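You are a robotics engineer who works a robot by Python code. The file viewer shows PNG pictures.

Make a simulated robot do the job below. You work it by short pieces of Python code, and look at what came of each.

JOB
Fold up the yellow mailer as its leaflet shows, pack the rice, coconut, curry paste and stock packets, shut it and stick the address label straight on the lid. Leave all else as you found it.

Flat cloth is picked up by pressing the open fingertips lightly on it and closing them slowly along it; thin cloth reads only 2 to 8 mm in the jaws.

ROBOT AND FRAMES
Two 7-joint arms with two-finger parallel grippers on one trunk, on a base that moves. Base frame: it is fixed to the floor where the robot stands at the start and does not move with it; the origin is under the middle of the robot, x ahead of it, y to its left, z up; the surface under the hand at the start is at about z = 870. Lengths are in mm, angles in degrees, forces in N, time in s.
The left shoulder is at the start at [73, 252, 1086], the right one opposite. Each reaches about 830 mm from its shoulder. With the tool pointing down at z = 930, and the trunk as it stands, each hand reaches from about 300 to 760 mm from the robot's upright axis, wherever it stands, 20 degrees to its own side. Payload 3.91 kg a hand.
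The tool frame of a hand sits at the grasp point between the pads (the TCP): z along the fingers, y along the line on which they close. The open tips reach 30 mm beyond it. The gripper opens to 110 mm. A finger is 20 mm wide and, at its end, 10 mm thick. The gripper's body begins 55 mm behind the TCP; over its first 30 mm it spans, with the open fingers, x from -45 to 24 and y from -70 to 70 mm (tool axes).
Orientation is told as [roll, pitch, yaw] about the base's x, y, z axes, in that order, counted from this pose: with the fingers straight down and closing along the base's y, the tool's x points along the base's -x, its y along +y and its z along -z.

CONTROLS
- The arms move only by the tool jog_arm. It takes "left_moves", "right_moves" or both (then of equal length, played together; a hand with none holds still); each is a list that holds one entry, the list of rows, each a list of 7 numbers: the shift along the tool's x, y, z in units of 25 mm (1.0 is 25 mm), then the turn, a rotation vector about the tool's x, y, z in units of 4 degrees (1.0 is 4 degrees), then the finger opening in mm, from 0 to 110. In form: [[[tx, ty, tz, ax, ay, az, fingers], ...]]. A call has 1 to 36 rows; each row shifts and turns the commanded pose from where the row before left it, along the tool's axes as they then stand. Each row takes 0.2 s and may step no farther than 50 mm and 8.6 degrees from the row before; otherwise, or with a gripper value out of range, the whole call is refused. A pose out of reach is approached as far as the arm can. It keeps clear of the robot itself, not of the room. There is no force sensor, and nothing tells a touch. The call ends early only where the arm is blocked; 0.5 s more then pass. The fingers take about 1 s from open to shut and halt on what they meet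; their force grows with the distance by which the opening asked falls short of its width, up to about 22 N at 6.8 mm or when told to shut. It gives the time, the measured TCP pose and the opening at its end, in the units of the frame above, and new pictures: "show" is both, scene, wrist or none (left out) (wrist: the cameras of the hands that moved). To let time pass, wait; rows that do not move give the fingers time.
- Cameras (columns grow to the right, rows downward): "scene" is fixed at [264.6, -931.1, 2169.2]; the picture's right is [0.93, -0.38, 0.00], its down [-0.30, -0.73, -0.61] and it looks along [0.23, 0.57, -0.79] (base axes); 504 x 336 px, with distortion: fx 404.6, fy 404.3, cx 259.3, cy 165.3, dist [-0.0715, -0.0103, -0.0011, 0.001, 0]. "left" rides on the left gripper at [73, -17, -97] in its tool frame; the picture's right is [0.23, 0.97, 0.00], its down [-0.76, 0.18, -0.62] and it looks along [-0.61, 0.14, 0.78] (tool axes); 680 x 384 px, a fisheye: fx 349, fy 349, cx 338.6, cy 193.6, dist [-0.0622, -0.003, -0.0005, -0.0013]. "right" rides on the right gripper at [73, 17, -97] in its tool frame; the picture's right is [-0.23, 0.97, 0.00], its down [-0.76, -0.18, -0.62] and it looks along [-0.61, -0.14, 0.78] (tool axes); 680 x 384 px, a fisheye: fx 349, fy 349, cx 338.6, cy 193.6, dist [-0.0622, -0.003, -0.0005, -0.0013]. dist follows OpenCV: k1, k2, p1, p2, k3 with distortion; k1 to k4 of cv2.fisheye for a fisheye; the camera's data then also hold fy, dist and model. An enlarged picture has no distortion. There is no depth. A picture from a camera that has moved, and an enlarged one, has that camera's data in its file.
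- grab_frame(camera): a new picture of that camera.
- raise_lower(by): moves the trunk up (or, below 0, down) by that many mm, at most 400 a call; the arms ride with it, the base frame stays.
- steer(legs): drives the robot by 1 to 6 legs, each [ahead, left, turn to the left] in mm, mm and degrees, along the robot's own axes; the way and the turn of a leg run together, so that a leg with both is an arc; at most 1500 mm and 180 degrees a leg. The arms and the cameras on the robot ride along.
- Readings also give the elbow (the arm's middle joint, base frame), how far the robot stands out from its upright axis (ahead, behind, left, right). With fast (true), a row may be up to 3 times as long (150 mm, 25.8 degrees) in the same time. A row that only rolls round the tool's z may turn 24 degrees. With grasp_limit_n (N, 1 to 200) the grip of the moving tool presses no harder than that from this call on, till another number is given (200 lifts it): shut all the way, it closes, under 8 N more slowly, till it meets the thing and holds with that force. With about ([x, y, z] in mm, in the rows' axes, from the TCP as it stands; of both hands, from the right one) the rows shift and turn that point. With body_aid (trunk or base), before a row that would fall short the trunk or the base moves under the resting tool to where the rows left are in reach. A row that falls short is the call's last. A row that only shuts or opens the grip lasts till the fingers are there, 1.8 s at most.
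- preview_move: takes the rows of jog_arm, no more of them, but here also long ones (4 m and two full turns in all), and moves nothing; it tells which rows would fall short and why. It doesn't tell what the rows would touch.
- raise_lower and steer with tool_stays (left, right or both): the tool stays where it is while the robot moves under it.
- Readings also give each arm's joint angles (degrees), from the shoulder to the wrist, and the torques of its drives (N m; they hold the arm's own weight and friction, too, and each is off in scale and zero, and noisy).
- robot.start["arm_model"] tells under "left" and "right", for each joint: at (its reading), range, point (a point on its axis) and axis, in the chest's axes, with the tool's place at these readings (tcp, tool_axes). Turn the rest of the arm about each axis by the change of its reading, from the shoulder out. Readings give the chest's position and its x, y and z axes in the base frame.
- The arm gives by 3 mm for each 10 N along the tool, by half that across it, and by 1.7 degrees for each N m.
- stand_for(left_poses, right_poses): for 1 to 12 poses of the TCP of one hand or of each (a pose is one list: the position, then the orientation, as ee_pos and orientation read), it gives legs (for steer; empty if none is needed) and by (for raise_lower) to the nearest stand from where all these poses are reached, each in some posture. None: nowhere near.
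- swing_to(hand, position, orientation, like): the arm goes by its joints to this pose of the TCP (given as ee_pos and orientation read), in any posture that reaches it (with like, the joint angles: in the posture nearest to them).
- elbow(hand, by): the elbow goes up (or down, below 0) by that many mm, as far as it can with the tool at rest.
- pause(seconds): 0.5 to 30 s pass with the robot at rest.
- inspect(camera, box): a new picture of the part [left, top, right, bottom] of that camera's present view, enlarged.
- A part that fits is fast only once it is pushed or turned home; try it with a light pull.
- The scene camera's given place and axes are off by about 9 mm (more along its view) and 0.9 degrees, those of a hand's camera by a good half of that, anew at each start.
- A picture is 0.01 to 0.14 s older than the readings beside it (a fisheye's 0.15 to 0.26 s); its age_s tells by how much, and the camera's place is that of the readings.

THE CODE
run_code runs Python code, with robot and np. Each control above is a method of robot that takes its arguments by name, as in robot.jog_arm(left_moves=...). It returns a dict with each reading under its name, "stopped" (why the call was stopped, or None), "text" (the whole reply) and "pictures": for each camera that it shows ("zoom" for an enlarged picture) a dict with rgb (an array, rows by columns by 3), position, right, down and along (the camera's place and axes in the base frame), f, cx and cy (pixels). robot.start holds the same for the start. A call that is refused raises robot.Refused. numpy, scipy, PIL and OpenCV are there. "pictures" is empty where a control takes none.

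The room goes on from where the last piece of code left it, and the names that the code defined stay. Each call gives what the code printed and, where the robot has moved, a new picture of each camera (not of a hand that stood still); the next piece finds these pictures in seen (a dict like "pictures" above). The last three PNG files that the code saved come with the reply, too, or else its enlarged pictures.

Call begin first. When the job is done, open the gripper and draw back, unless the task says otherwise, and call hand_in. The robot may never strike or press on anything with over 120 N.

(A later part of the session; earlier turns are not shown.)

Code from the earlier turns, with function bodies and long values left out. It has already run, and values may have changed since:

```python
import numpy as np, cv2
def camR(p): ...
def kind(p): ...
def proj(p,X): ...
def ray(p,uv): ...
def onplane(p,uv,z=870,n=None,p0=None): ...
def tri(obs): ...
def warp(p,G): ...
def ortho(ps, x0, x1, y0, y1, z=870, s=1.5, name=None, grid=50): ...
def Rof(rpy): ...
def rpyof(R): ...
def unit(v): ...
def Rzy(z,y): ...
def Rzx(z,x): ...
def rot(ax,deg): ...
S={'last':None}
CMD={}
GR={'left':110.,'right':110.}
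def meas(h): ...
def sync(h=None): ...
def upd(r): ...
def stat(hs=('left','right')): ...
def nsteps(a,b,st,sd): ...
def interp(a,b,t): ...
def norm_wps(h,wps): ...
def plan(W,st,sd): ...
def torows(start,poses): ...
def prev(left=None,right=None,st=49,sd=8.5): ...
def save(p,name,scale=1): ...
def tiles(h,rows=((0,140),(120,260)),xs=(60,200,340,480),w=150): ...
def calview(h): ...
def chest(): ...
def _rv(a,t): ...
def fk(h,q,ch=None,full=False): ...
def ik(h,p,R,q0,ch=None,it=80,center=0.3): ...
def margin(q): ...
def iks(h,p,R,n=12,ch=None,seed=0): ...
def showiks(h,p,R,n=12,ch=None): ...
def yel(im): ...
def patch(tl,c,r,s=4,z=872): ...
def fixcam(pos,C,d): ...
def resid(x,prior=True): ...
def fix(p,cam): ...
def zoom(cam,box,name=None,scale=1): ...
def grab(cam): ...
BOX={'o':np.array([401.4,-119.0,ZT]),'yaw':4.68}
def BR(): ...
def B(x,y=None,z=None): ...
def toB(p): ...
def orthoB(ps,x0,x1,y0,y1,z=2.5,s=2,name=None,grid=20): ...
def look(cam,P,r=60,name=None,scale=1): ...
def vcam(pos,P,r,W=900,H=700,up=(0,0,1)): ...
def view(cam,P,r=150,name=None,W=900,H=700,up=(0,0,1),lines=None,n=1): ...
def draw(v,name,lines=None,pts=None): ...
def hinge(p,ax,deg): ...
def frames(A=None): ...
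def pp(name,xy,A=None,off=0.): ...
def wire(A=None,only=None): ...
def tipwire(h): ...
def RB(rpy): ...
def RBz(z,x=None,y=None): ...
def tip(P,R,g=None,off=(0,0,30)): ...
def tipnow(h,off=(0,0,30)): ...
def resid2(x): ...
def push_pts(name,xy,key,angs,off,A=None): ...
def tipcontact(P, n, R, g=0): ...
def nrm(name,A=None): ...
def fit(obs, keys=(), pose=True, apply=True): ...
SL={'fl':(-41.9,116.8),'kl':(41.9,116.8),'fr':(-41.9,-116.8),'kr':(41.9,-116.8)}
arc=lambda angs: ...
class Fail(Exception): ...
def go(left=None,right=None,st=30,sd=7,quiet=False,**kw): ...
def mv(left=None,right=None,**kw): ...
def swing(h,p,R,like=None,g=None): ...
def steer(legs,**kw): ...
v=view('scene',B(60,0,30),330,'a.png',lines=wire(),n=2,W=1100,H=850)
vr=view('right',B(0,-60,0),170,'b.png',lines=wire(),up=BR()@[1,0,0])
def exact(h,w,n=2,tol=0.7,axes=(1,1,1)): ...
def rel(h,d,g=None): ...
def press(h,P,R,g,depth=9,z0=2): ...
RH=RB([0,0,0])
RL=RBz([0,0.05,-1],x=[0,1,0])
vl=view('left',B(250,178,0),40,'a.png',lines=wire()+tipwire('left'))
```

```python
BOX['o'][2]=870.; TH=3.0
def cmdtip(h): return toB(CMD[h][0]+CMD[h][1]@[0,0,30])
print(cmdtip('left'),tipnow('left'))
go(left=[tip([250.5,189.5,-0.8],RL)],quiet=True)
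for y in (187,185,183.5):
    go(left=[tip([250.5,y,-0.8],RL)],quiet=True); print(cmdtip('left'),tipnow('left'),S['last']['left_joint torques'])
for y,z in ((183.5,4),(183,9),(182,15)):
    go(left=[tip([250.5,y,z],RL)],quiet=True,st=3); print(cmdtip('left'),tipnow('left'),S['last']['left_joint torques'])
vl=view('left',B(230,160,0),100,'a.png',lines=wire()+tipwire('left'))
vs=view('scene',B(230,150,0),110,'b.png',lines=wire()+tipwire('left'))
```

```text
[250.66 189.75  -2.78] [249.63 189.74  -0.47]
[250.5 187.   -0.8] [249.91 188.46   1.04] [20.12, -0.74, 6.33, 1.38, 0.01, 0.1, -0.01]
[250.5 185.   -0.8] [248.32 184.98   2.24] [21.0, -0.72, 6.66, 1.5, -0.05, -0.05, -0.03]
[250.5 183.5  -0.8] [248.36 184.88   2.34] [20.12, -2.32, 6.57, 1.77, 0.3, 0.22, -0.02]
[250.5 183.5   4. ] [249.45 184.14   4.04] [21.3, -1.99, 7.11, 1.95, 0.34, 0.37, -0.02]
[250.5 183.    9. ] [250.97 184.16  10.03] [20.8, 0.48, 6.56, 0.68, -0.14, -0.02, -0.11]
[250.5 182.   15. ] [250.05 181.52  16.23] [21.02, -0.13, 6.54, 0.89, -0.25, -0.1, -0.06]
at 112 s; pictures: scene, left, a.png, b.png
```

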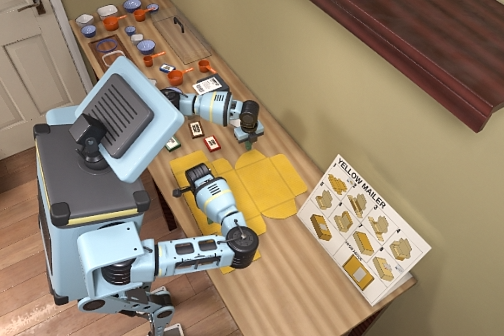

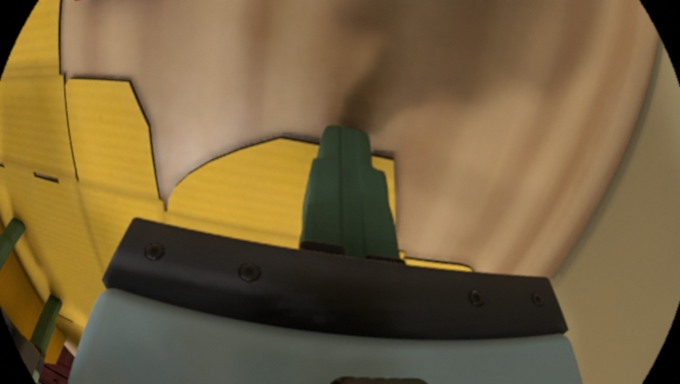

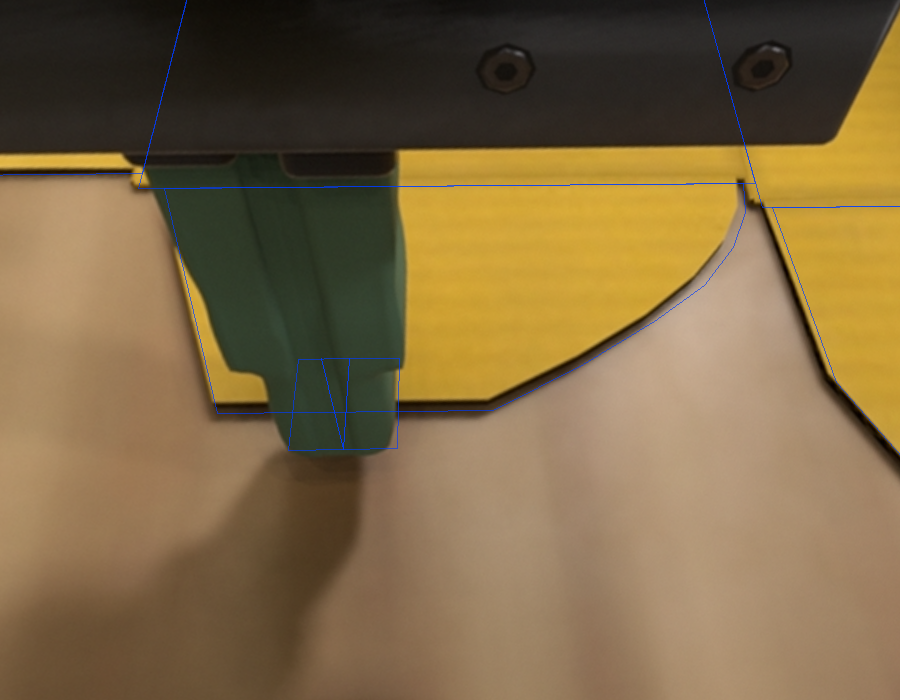

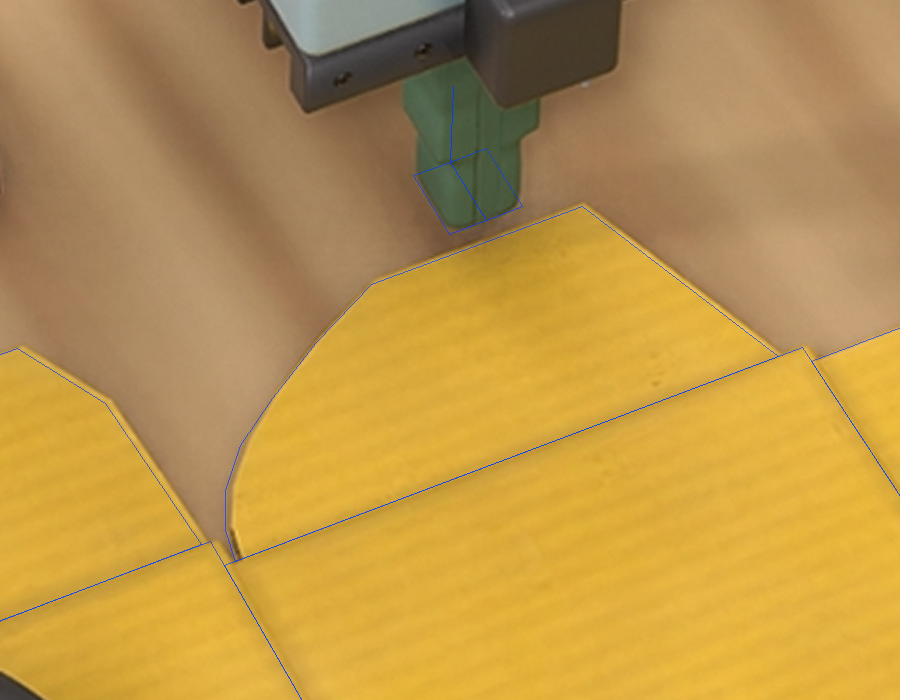

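```python
go(left=[tip([250.5,191,12],RL)],quiet=True,st=5)
go(left=[tip([250.5,190,-4],RL)],quiet=True,st=4); print(cmdtip('left'),tipnow('left'),S['last']['left_joint torques'])
for y in (186,183,181.5):
    go(left=[tip([250.5,y,-3.5],RL)],quiet=True); print(cmdtip('left'),tipnow('left'),S['last']['left_joint torques'])
```

```text
[250.5 190.   -4. ] [251.51 191.29   1.53] [17.01, 0.94, 4.82, 0.17, -0.38, -0.03, 0.02]
[250.5 186.   -3.5] [251.44 191.24   1.64] [17.18, -4.17, 5.42, 2.16, 0.84, 0.85, 0.0]
[250.5 183.   -3.5] [250.8  188.6    1.05] [16.29, -4.62, 5.77, 2.67, 1.23, 1.15, -0.05]
[250.5 181.5  -3.5] [250.71 184.99   1.35] [16.83, -4.35, 5.92, 2.48, 1.16, 1.05, -0.05]
at 115 s; pictures: scene, left
```

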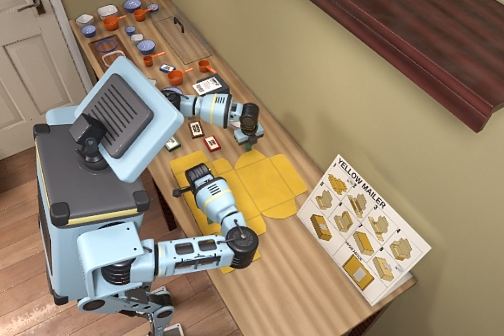

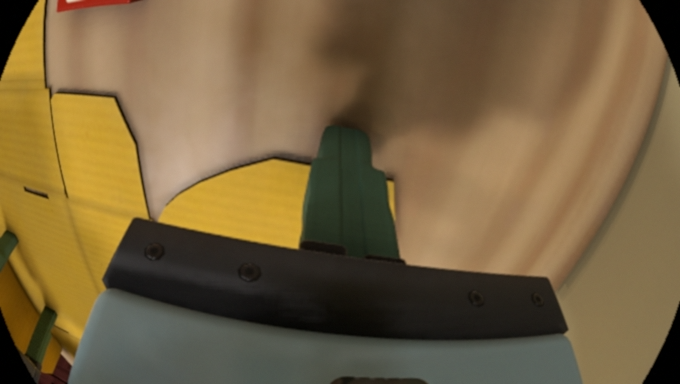

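```python
vs=view('scene',B(250,176,0),60,'a.png',lines=tipwire('left'))
go(left=[tip([250.5,y,z],RL) for y,z in ((180.5,-1),(180.5,2),(180.3,5),(180,8),(179.5,11),(178.7,14),(177.5,17))],quiet=True,st=5); print(cmdtip('left'),tipnow('left'),S['last']['left_joint torques'])
vl=view('left',B(230,160,0),100,'c.png',lines=wire()+tipwire('left'))
vs=view('scene',B(230,150,0),110,'b.png',lines=wire()+tipwire('left'))
```

```text
[250.5 177.5  17. ] [250.5  178.39  17.74] [20.45, -0.33, 6.47, 0.6, -0.25, 0.01, -0.12]
at 117 s; pictures: scene, left, a.png, c.png, b.png
```

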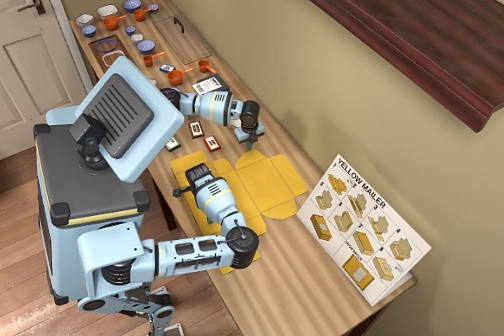

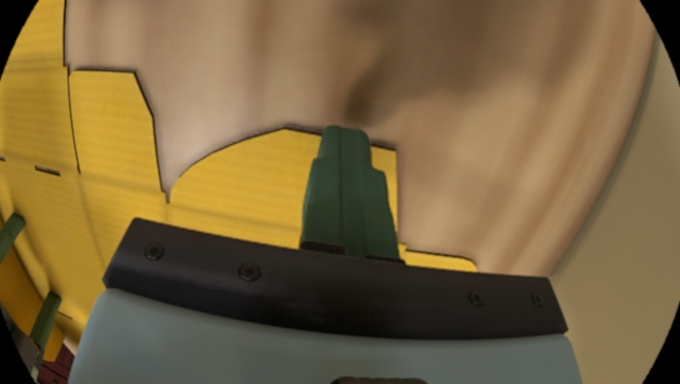

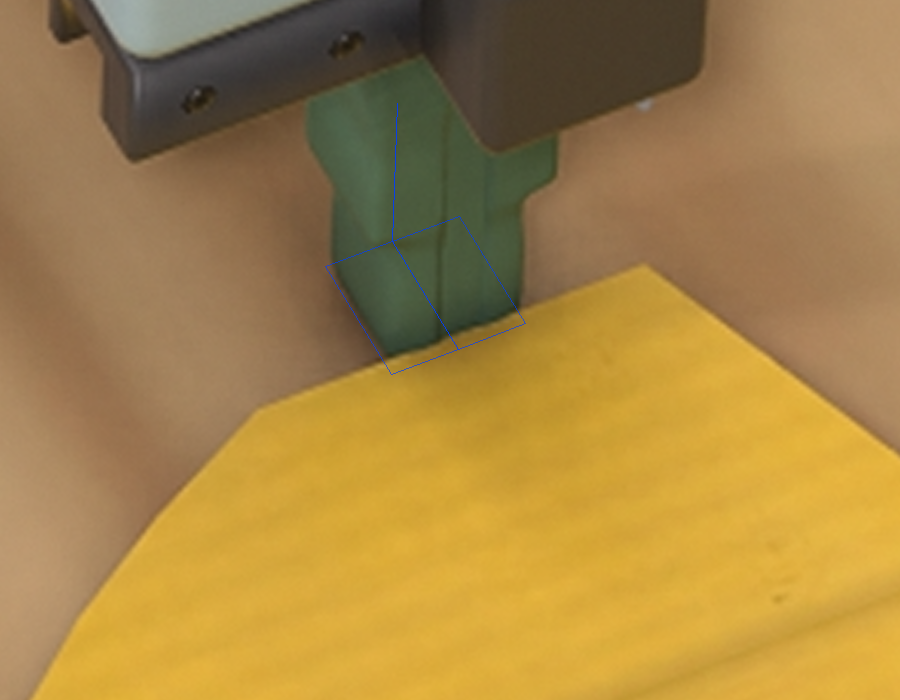

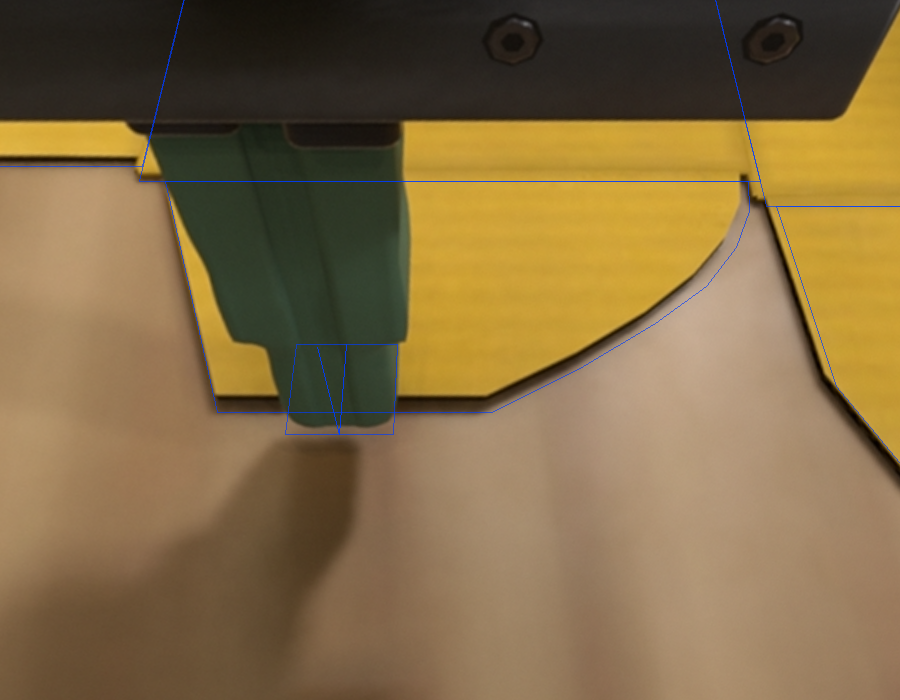

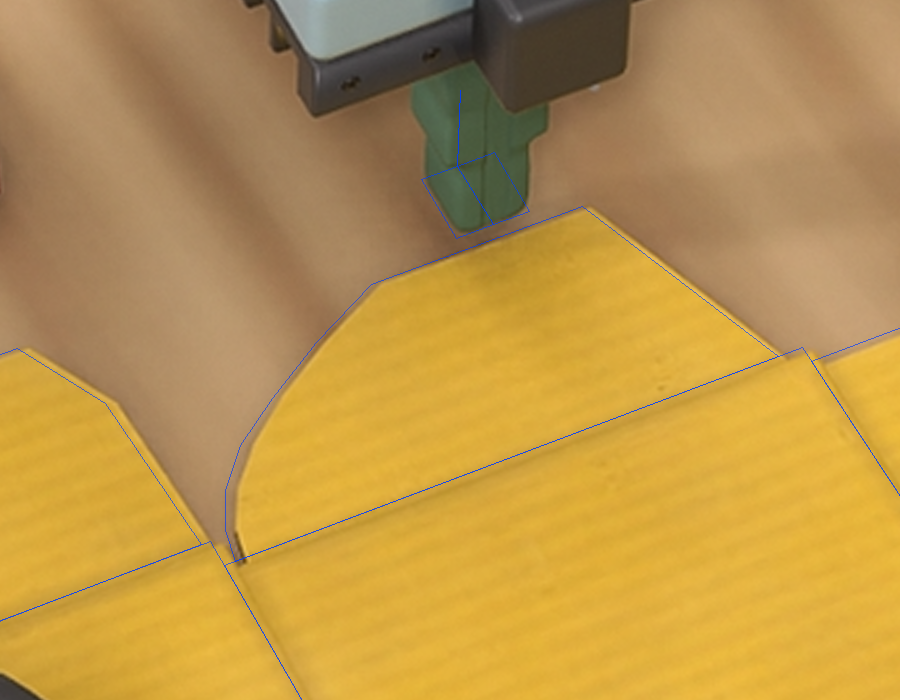

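```python
BOX['o'][2]=870.7; TH=2.4
RL=RBz([0,-0.045,-1],x=[-1,0,0])
mv(left=[rel('left',[0,0,40]),tip([250,150,60],RL,100)])
def padtip(h,s):
    p,R=meas(h); g=S['last'][h+'_gripper_width']; return toB(p+R@[0,s*g/2,30])
exact('left',tip([250,180,8],RL,100,off=(0,50,30)))
go(left=[tip([250,180,-2.5],RL,100,off=(0,50,30))],st=4,quiet=True); print(padtip('left',1),padtip('left',-1),S['last']['left_joint torques'])
vl=view('left',B(250,150,0),80,'a.png',lines=wire()+tipwire('left'))
```

```text
left [648.1  57.  960.7] [-2.7, 0.1, 4.7] g 99.7 err [-1.5  0.9  0. ] 0.2 J [100, 17, -75, 56, 77, -92, 37] elb [373, 204, 1135]
left tip [248.55 131.27  10.73] err [-1.54  1.06  0.48]
[248.81 180.84  -0.95] [249.06  81.24   3.4 ] [18.71, -0.38, 5.29, 1.32, -0.19, 0.26, -0.12]
at 124 s; pictures: scene, left, a.png
```

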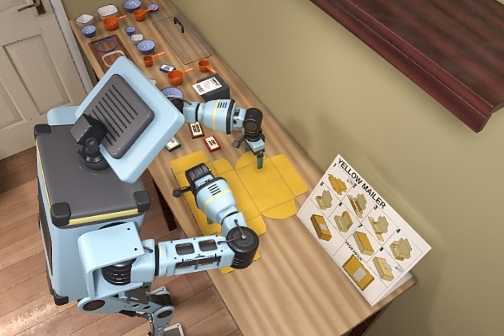

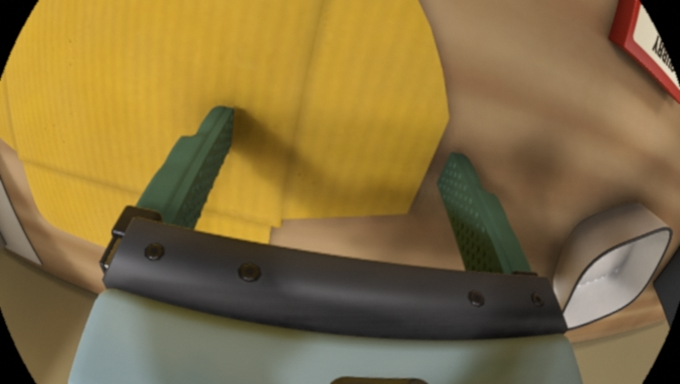

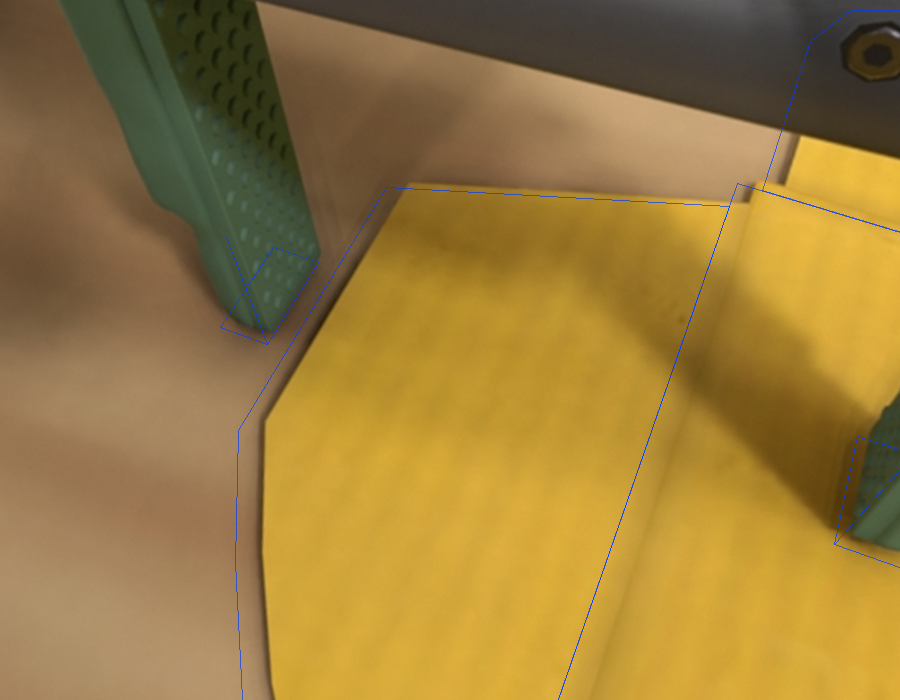

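```python
go(left=[(None,None,85)],grasp_limit_n=10); print(padtip('left',1),S['last']['left_joint torques'])
vl=view('left',B(250,170,0),50,'a.png',lines=tipwire('left'))
GR['left']=0
go(left=[(None,None,0)],grasp_limit_n=4); print(padtip('left',1),S['last']['left_joint torques'])
go(left=[rel('left',[0,0,18])],st=2); print(padtip('left',1),S['last']['left_joint torques'])
vl=view('left',B(250,150,0),80,'b.png',lines=wire()+tipwire('left'))
```

```text
left [651.5  37.1 901.9] [-2.3, -0.2, 4.9] g 85.9 err [0.3 0.9 1.5] 0.4 J [95, 13, -76, 51, 73, -87, 36] elb [373, 178, 1111]
[250.26 173.94  -0.5 ] [20.19, -1.35, 5.59, 1.92, 0.22, 0.12, -0.08]
left [651.6  39.7 902.2] [-2.1, 0.2, 5.1] g 77.1 err [0.4 3.5 1.8] 0.7 J [95, 13, -76, 50, 73, -87, 36] elb [375, 180, 1108]
[250.24 172.24   0.11] [20.25, -3.83, 6.26, 3.2, 1.02, 0.85, -0.06]
left [651.1  39.4 920. ] [-2.3, -0.3, 4.8] g 69.5 err [-0.1  3.2  1.6] 0.4 J [97, 14, -77, 52, 75, -88, 36] elb [376, 183, 1124]
[250.2  168.08  17.93] [20.25, -3.63, 7.36, 3.87, 1.12, 0.64, 0.11]
at 132 s; pictures: scene, left, a.png, b.png
```

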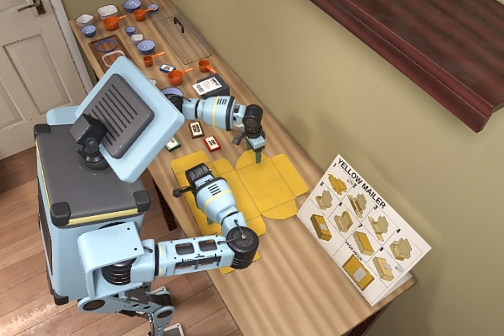

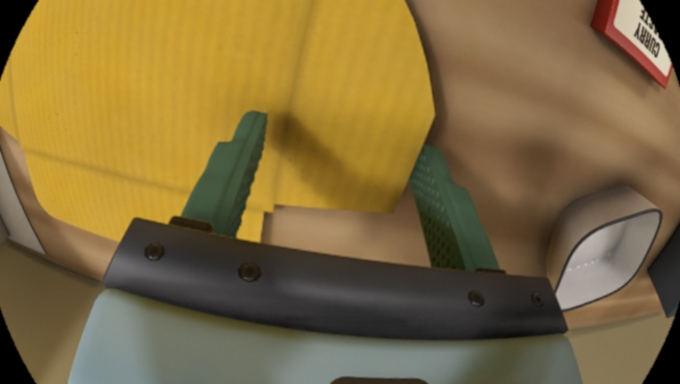

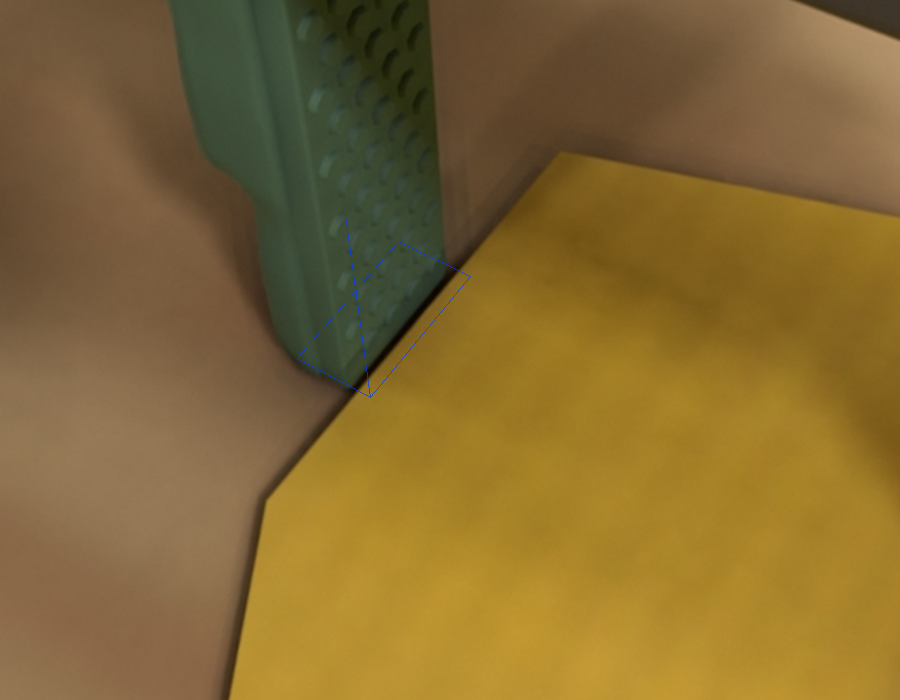

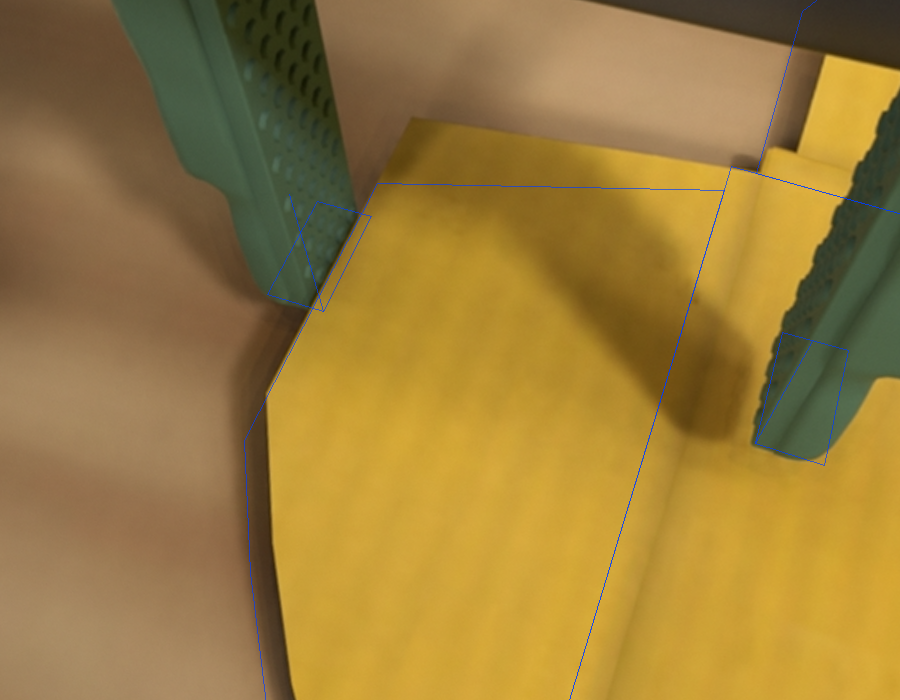

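```python
GR['left']=62
c0=CMD['left'][0].copy()
wps=[(c0+BR()@[0,63.5*(np.cos(np.radians(t))-np.cos(np.radians(16))),63.5*(np.sin(np.radians(t))-np.sin(np.radians(16)))],None,62) for t in (22,28,34,40,46)]
go(left=wps,st=5); print(padtip('left',1),S['last']['left_joint torques'])
vl=view('left',B(250,130,30),80,'a.png',lines=wire({'Dl':46})+tipwire('left'))
```

```text
left [652.3  22.  949.8] [-2.2, -0.1, 4.9] g 63.3 err [-0.3  2.6  3.2] 0.5 J [99, 12, -76, 51, 76, -91, 38] elb [380, 174, 1136]
[249.82 147.59  47.91] [20.16, -3.86, 6.32, 2.24, 0.76, 0.92, -0.02]
at 137 s; pictures: scene, left, a.png
```

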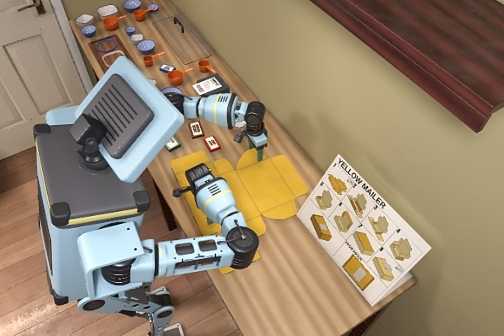

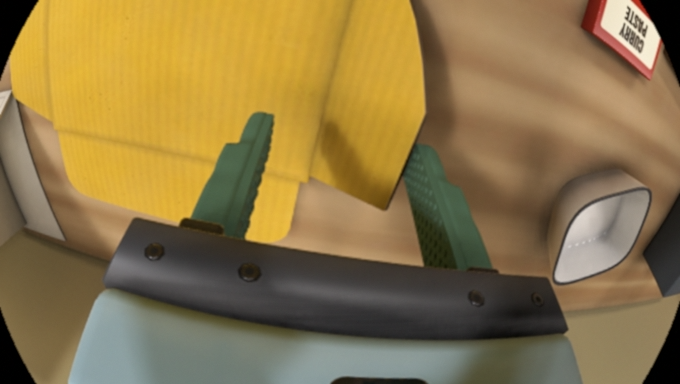

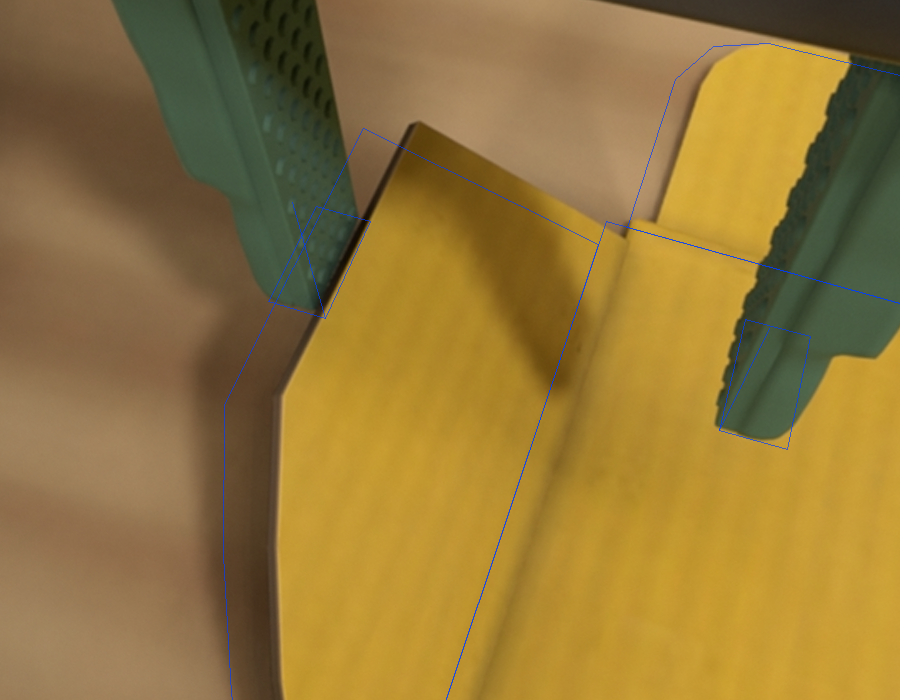

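```python
def pad(P,R,g,s=1): return tip(P,R,g,off=(0,s*g/2,30))
go(left=[pad([250,139,51],RL,62),pad([250,130,53],RL,62),pad([250,120,53],RL,62),pad([250,109,52],RL,62)],st=5); print(padtip('left',1),S['last']['left_joint torques'])
vl=view('left',B(250,110,30),80,'a.png',lines=wire({'Dl':90})+tipwire('left'))
vr=view('right',B(0,0,0),150,'b.png',lines=wire(),up=BR()@[1,0,0])
vs=view('scene',B(150,0,30),300,'c.png',lines=wire({'Dl':90}),n=2,W=1100,H=850)
```

```text
left [655.7 -15.  955.3] [-2.5, -0.2, 4.7] g 62.8 err [0.2 0.6 1.2] 0.2 J [100, 7, -75, 47, 75, -91, 39] elb [386, 141, 1143]
[250.37 110.03  53.26] [21.03, -1.55, 6.07, 1.83, 0.12, 0.39, -0.05]
at 139 s; pictures: scene, left, a.png, b.png, c.png
```

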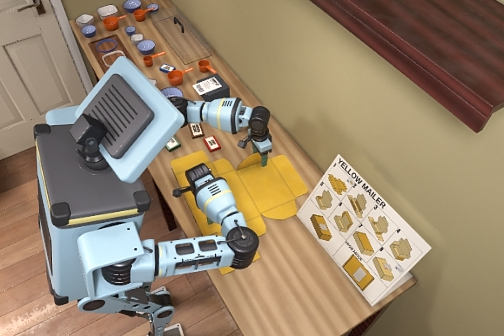

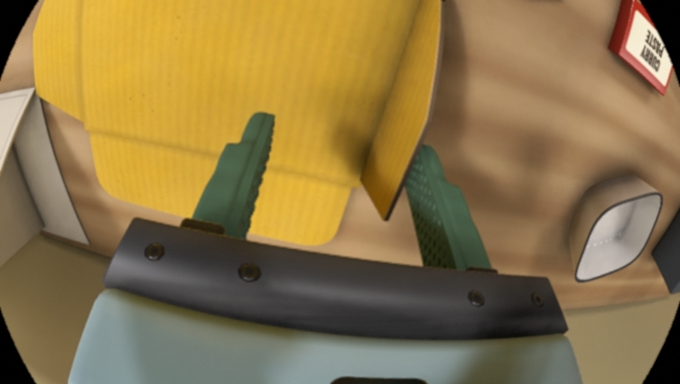

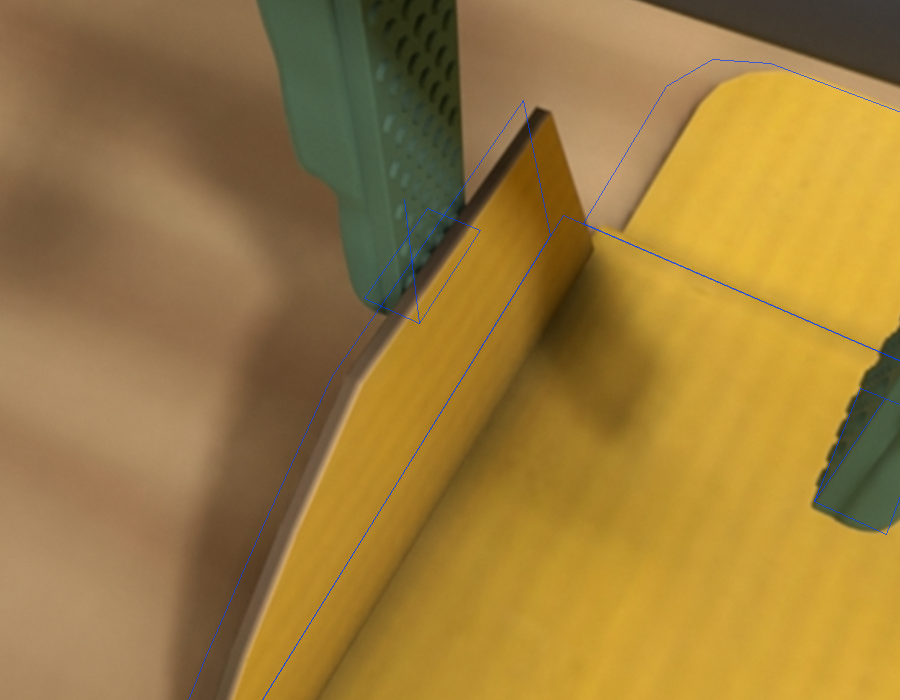

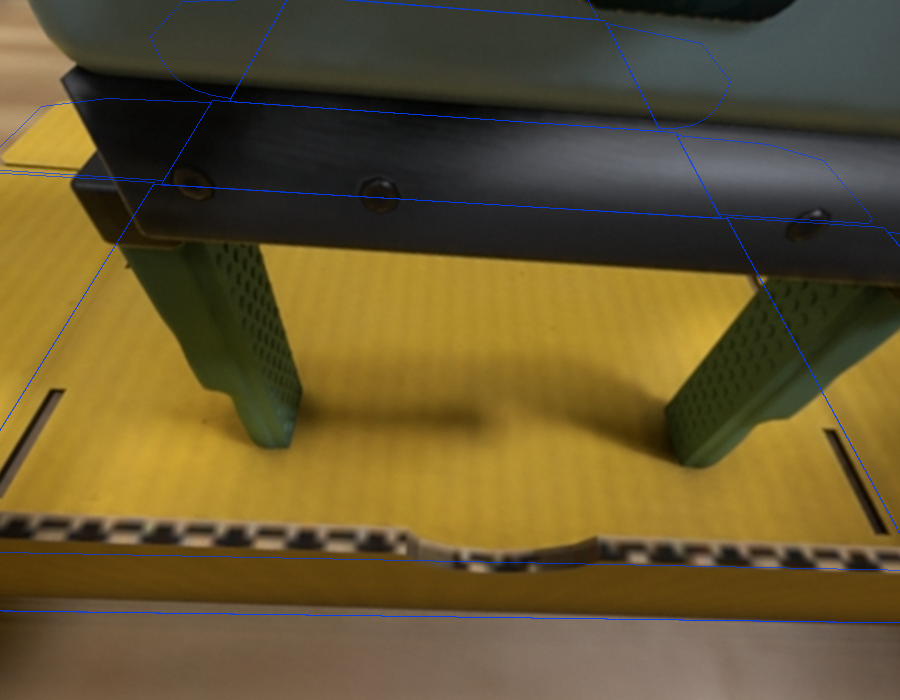

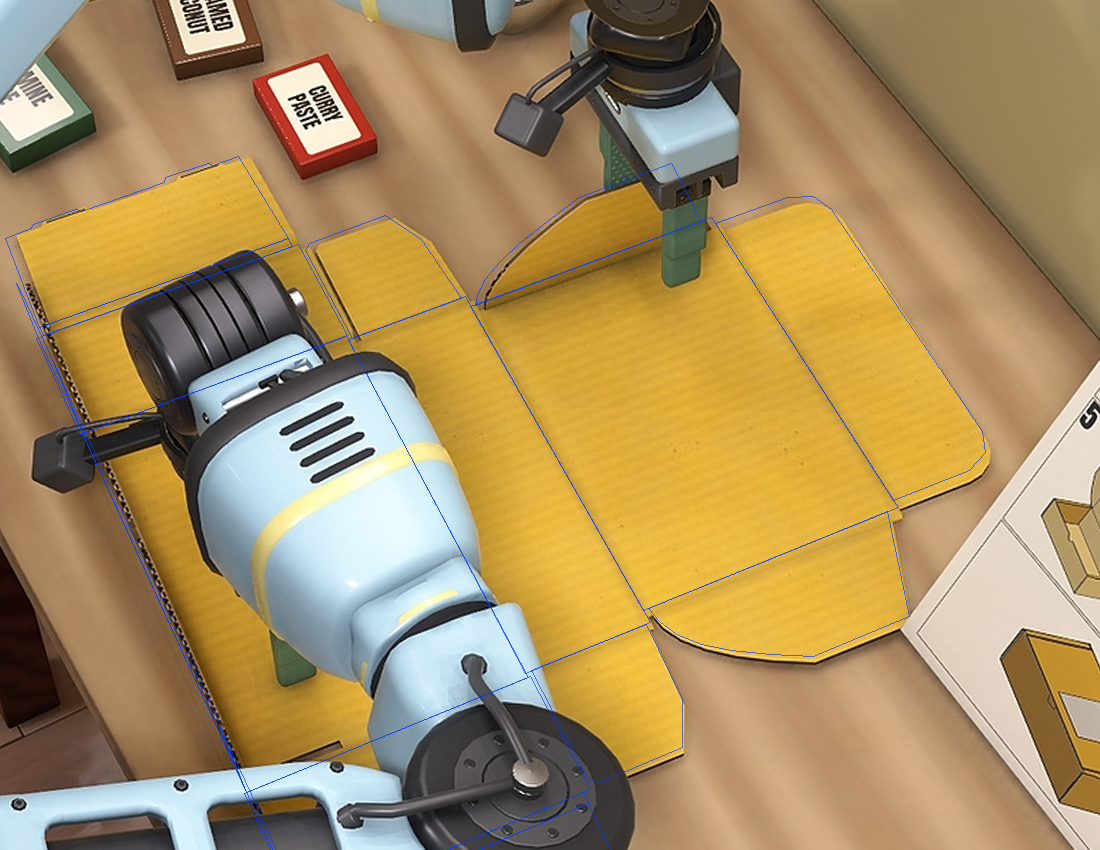

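```python
fit([(vs,(909,616),'Dr',(279,-176),1),(vs,(816,660),'Dr',(221,-176),1),(vs,(251,159),'Il',(73,274),1),(vs,(18,235),'Il',(-73,274),1),(vs,(901,514),'L',(307.5,-112.5),1),(vl,(543,108),'Dl',(279,176)),(vl,(354,381),'Dl',(221,176))],keys=['Dl'])
print(padtip('left',1))
RL=RB([0,0,0])
go(left=[pad([250,113.5,42],RL,50),pad([250,113.5,36],RL,14)],st=6,grasp_limit_n=3)
go(left=[tip([250,112.5,36],RL,0)]); go(left=[(None,None,0)])
go(right=[rel('right',[0,0,20])],st=8)
RH=RBz([0.27,0,-1],x=[-1,0,0])
mv(right=[tip([-18,-42,22],RH,100)],st=15); press('right',[-18,-42],RH,100,9,z0=5)
vl=view('left',B(250,110,30),80,'a.png',lines=wire()+tipwire('left'))
vs=view('scene',B(150,0,30),300,'c.png',lines=wire())
```

```text
pose [ 413.56 -116.18  870.7 ] 4.06 d [ 0.82 -1.15 -0.6 ] {'Dl': 89.3} res [1.9 0.6 2.  2.  0.3 1.4 0.8]
[248.48 113.82  53.26]
left [652.8   8.6 938.1] [0.0, -0.3, 4.3] g 39.5 err [-2.6  0.8  1.4] 0.4 J [98, 9, -76, 49, 73, -91, 38] elb [380, 157, 1131]
left [653.   13.5 938.1] [0.3, 0.0, 4.0] g 22.9 err [-2.  -0.3  1.4] 0.3 J [98, 10, -76, 49, 73, -91, 38] elb [382, 161, 1130]
left [653.1  13.3 938.3] [0.2, -0.3, 4.2] g 11.8 err [-1.9 -0.5  1.6] 0.4 J [98, 10, -76, 50, 73, -91, 38] elb [384, 160, 1135]
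right [ 383.5 -128.6  911.6] [0.2, 0.1, 4.8] g 109.9 err [-0.2 -1.2 -1.8] 0.3 J [96, 16, -92, 114, 75, -89, 97] elb [419, -437, 1113]
right [ 391.1 -161.5  923.3] [0.2, -15.0, 4.0] g 100.1 err [ 0.3 -1.6  1.6] 0.2 J [99, 21, -96, 125, 61, -92, 106] elb [419, -465, 1127]
right press tip [-18.72 -43.74   5.26] [9.22, -1.87, 2.81, 0.8, -0.01, 1.62, 0.06]
at 147 s; pictures: scene, right, left, a.png, c.png
```

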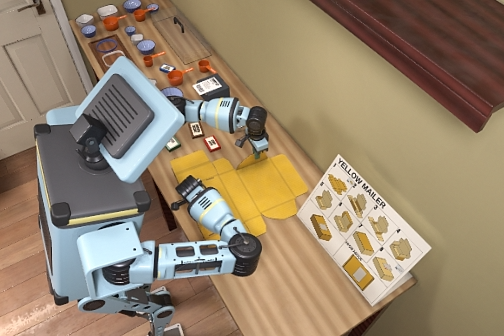

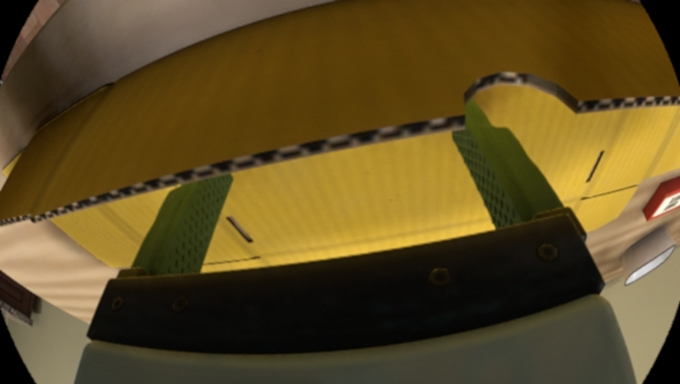

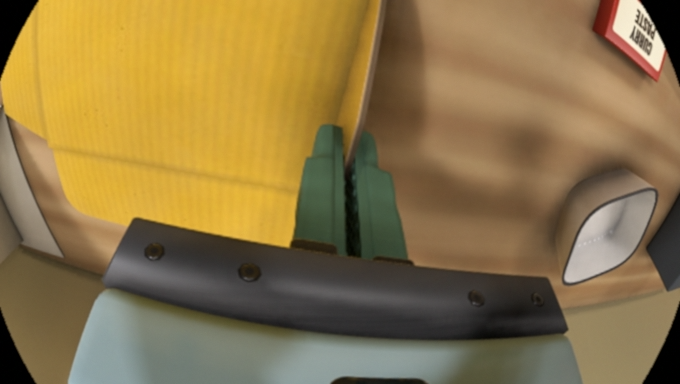

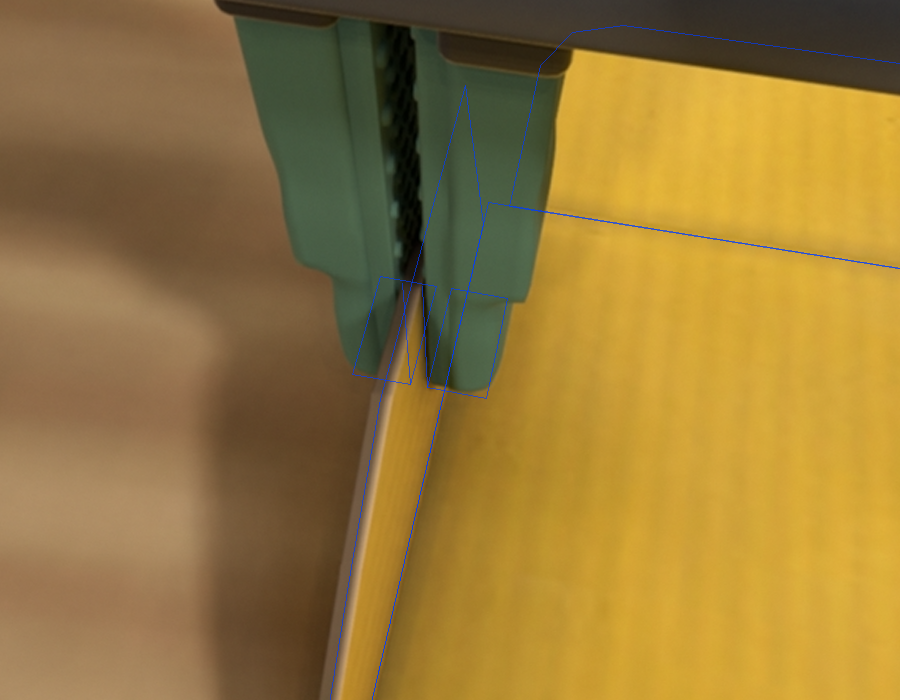

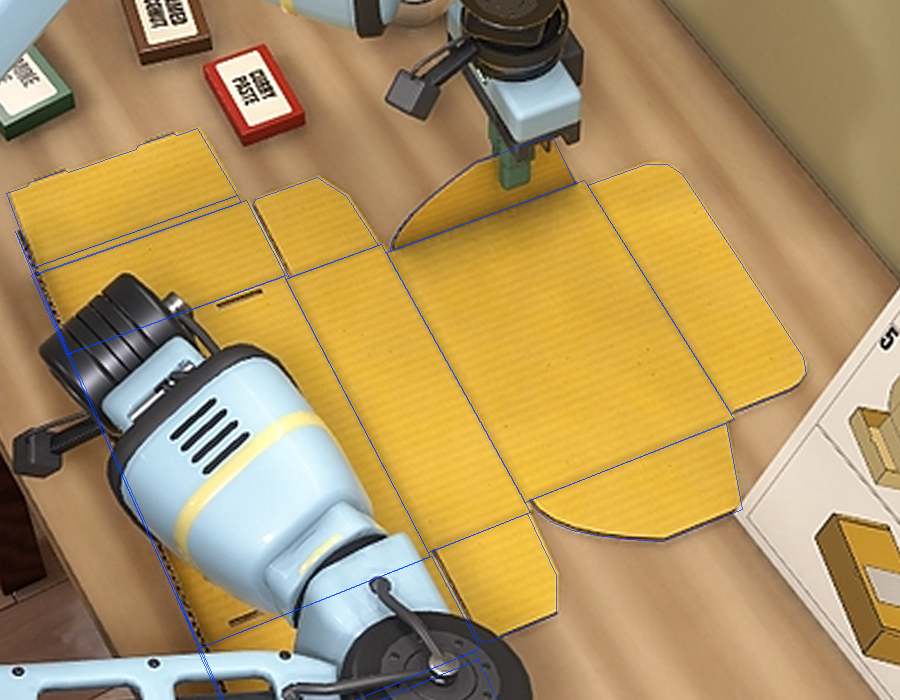

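```python
print(S['last']['left_gripper_width'])
G0=toB(CMD['left'][0]+CMD['left'][1]@[0,0,16]); Rg0=CMD['left'][1].copy(); print(G0)
def lidarc(K,phi):
    c=np.array([79.5,0,1.2]); G=c+rot([0,-1,0],K)@(G0-c); R=rot(BR()@[0,-1,0],phi)@Rg0
    return (B(G)-R@[0,0,16],R,0)
full=[lidarc(K,K*0.68) for K in range(5,86,5)]
print(prev(left=full))
mv(left=full[:6],st=10)
vs=view('scene',B(150,0,30),300,'c.png',lines=wire({'K':30}))
vl=view('left',B(200,110,100),130,'a.png',lines=wire({'K':30}))
```

```text
2.8
[250.  112.5  50. ]
left hand would fall short: row 17 (row 17: joint 4 at its end (1 is at the shoulder); short by 5.0 mm and 1.0 degrees; the last pose is in reach with the trunk moved by 50.0 mm; with body_aid the robot looks for a place from which the rows are in reach)
left [ 602.     9.3 1015.9] [-0.1, -20.7, 3.9] g 2.8 err [-0.3 -0.7  1.5] 0.4 J [101, 27, -77, 92, 64, -89, 62] elb [356, 253, 1152]
at 150 s; pictures: scene, left, c.png, a.png
```

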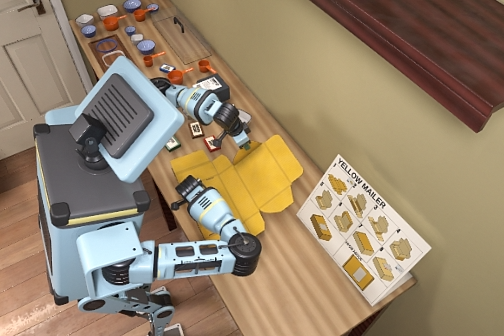

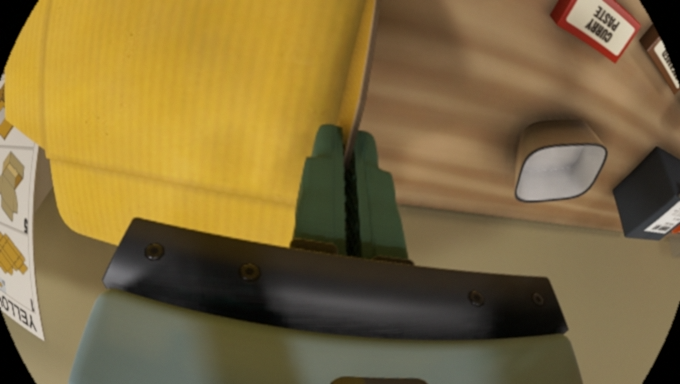

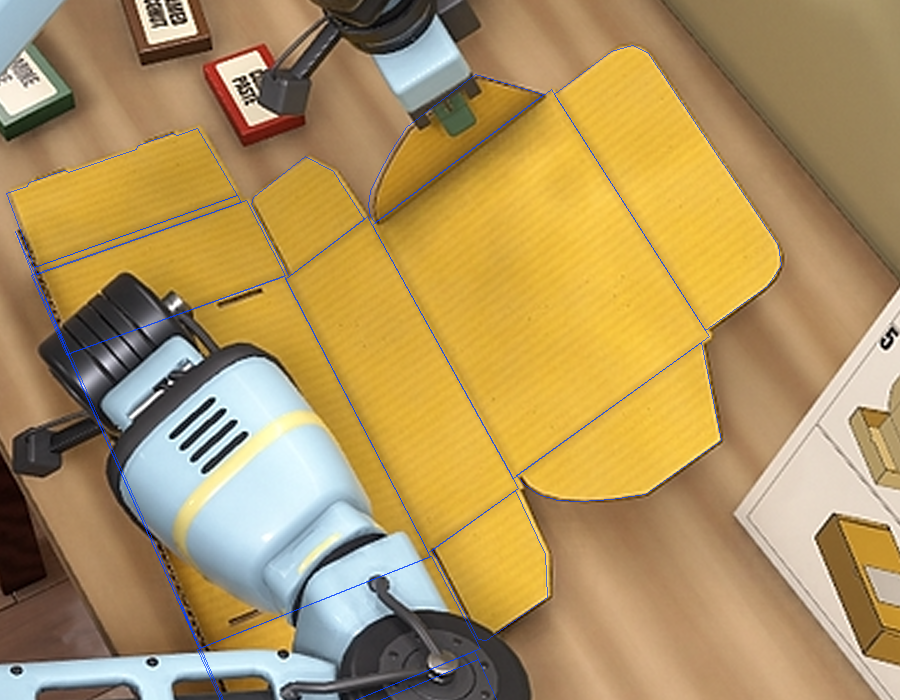

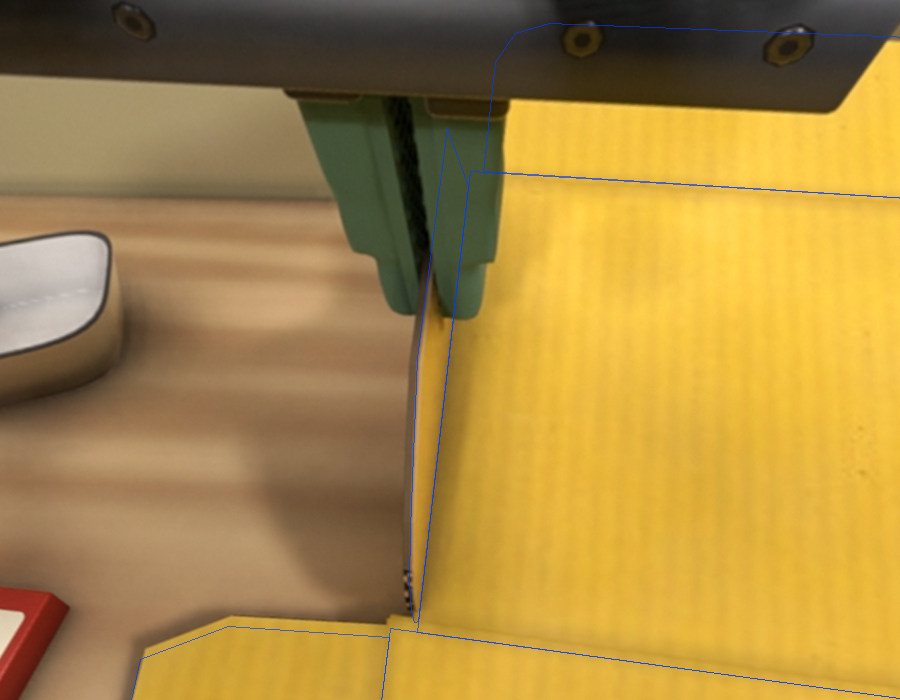

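```python
path=[lidarc(K,20.4+(K-30)*0.3) for K in range(35,96,5)]
print(prev(left=path))
mv(left=path[:-1],st=10)
vs=view('scene',B(80,0,100),300,'c.png',lines=wire({'K':90}))
vl=view('left',B(80,110,130),130,'a.png',lines=wire({'K':90}))
```

```text
every row is in reach
left [ 424.7   -2.6 1056.5] [-0.2, -38.7, 4.4] g 2.5 err [-1.6 -0.1  1.6] 0.4 J [105, 35, -83, 140, 52, -104, 97] elb [333, 295, 1171]
at 155 s; pictures: scene, left, c.png, a.png
```

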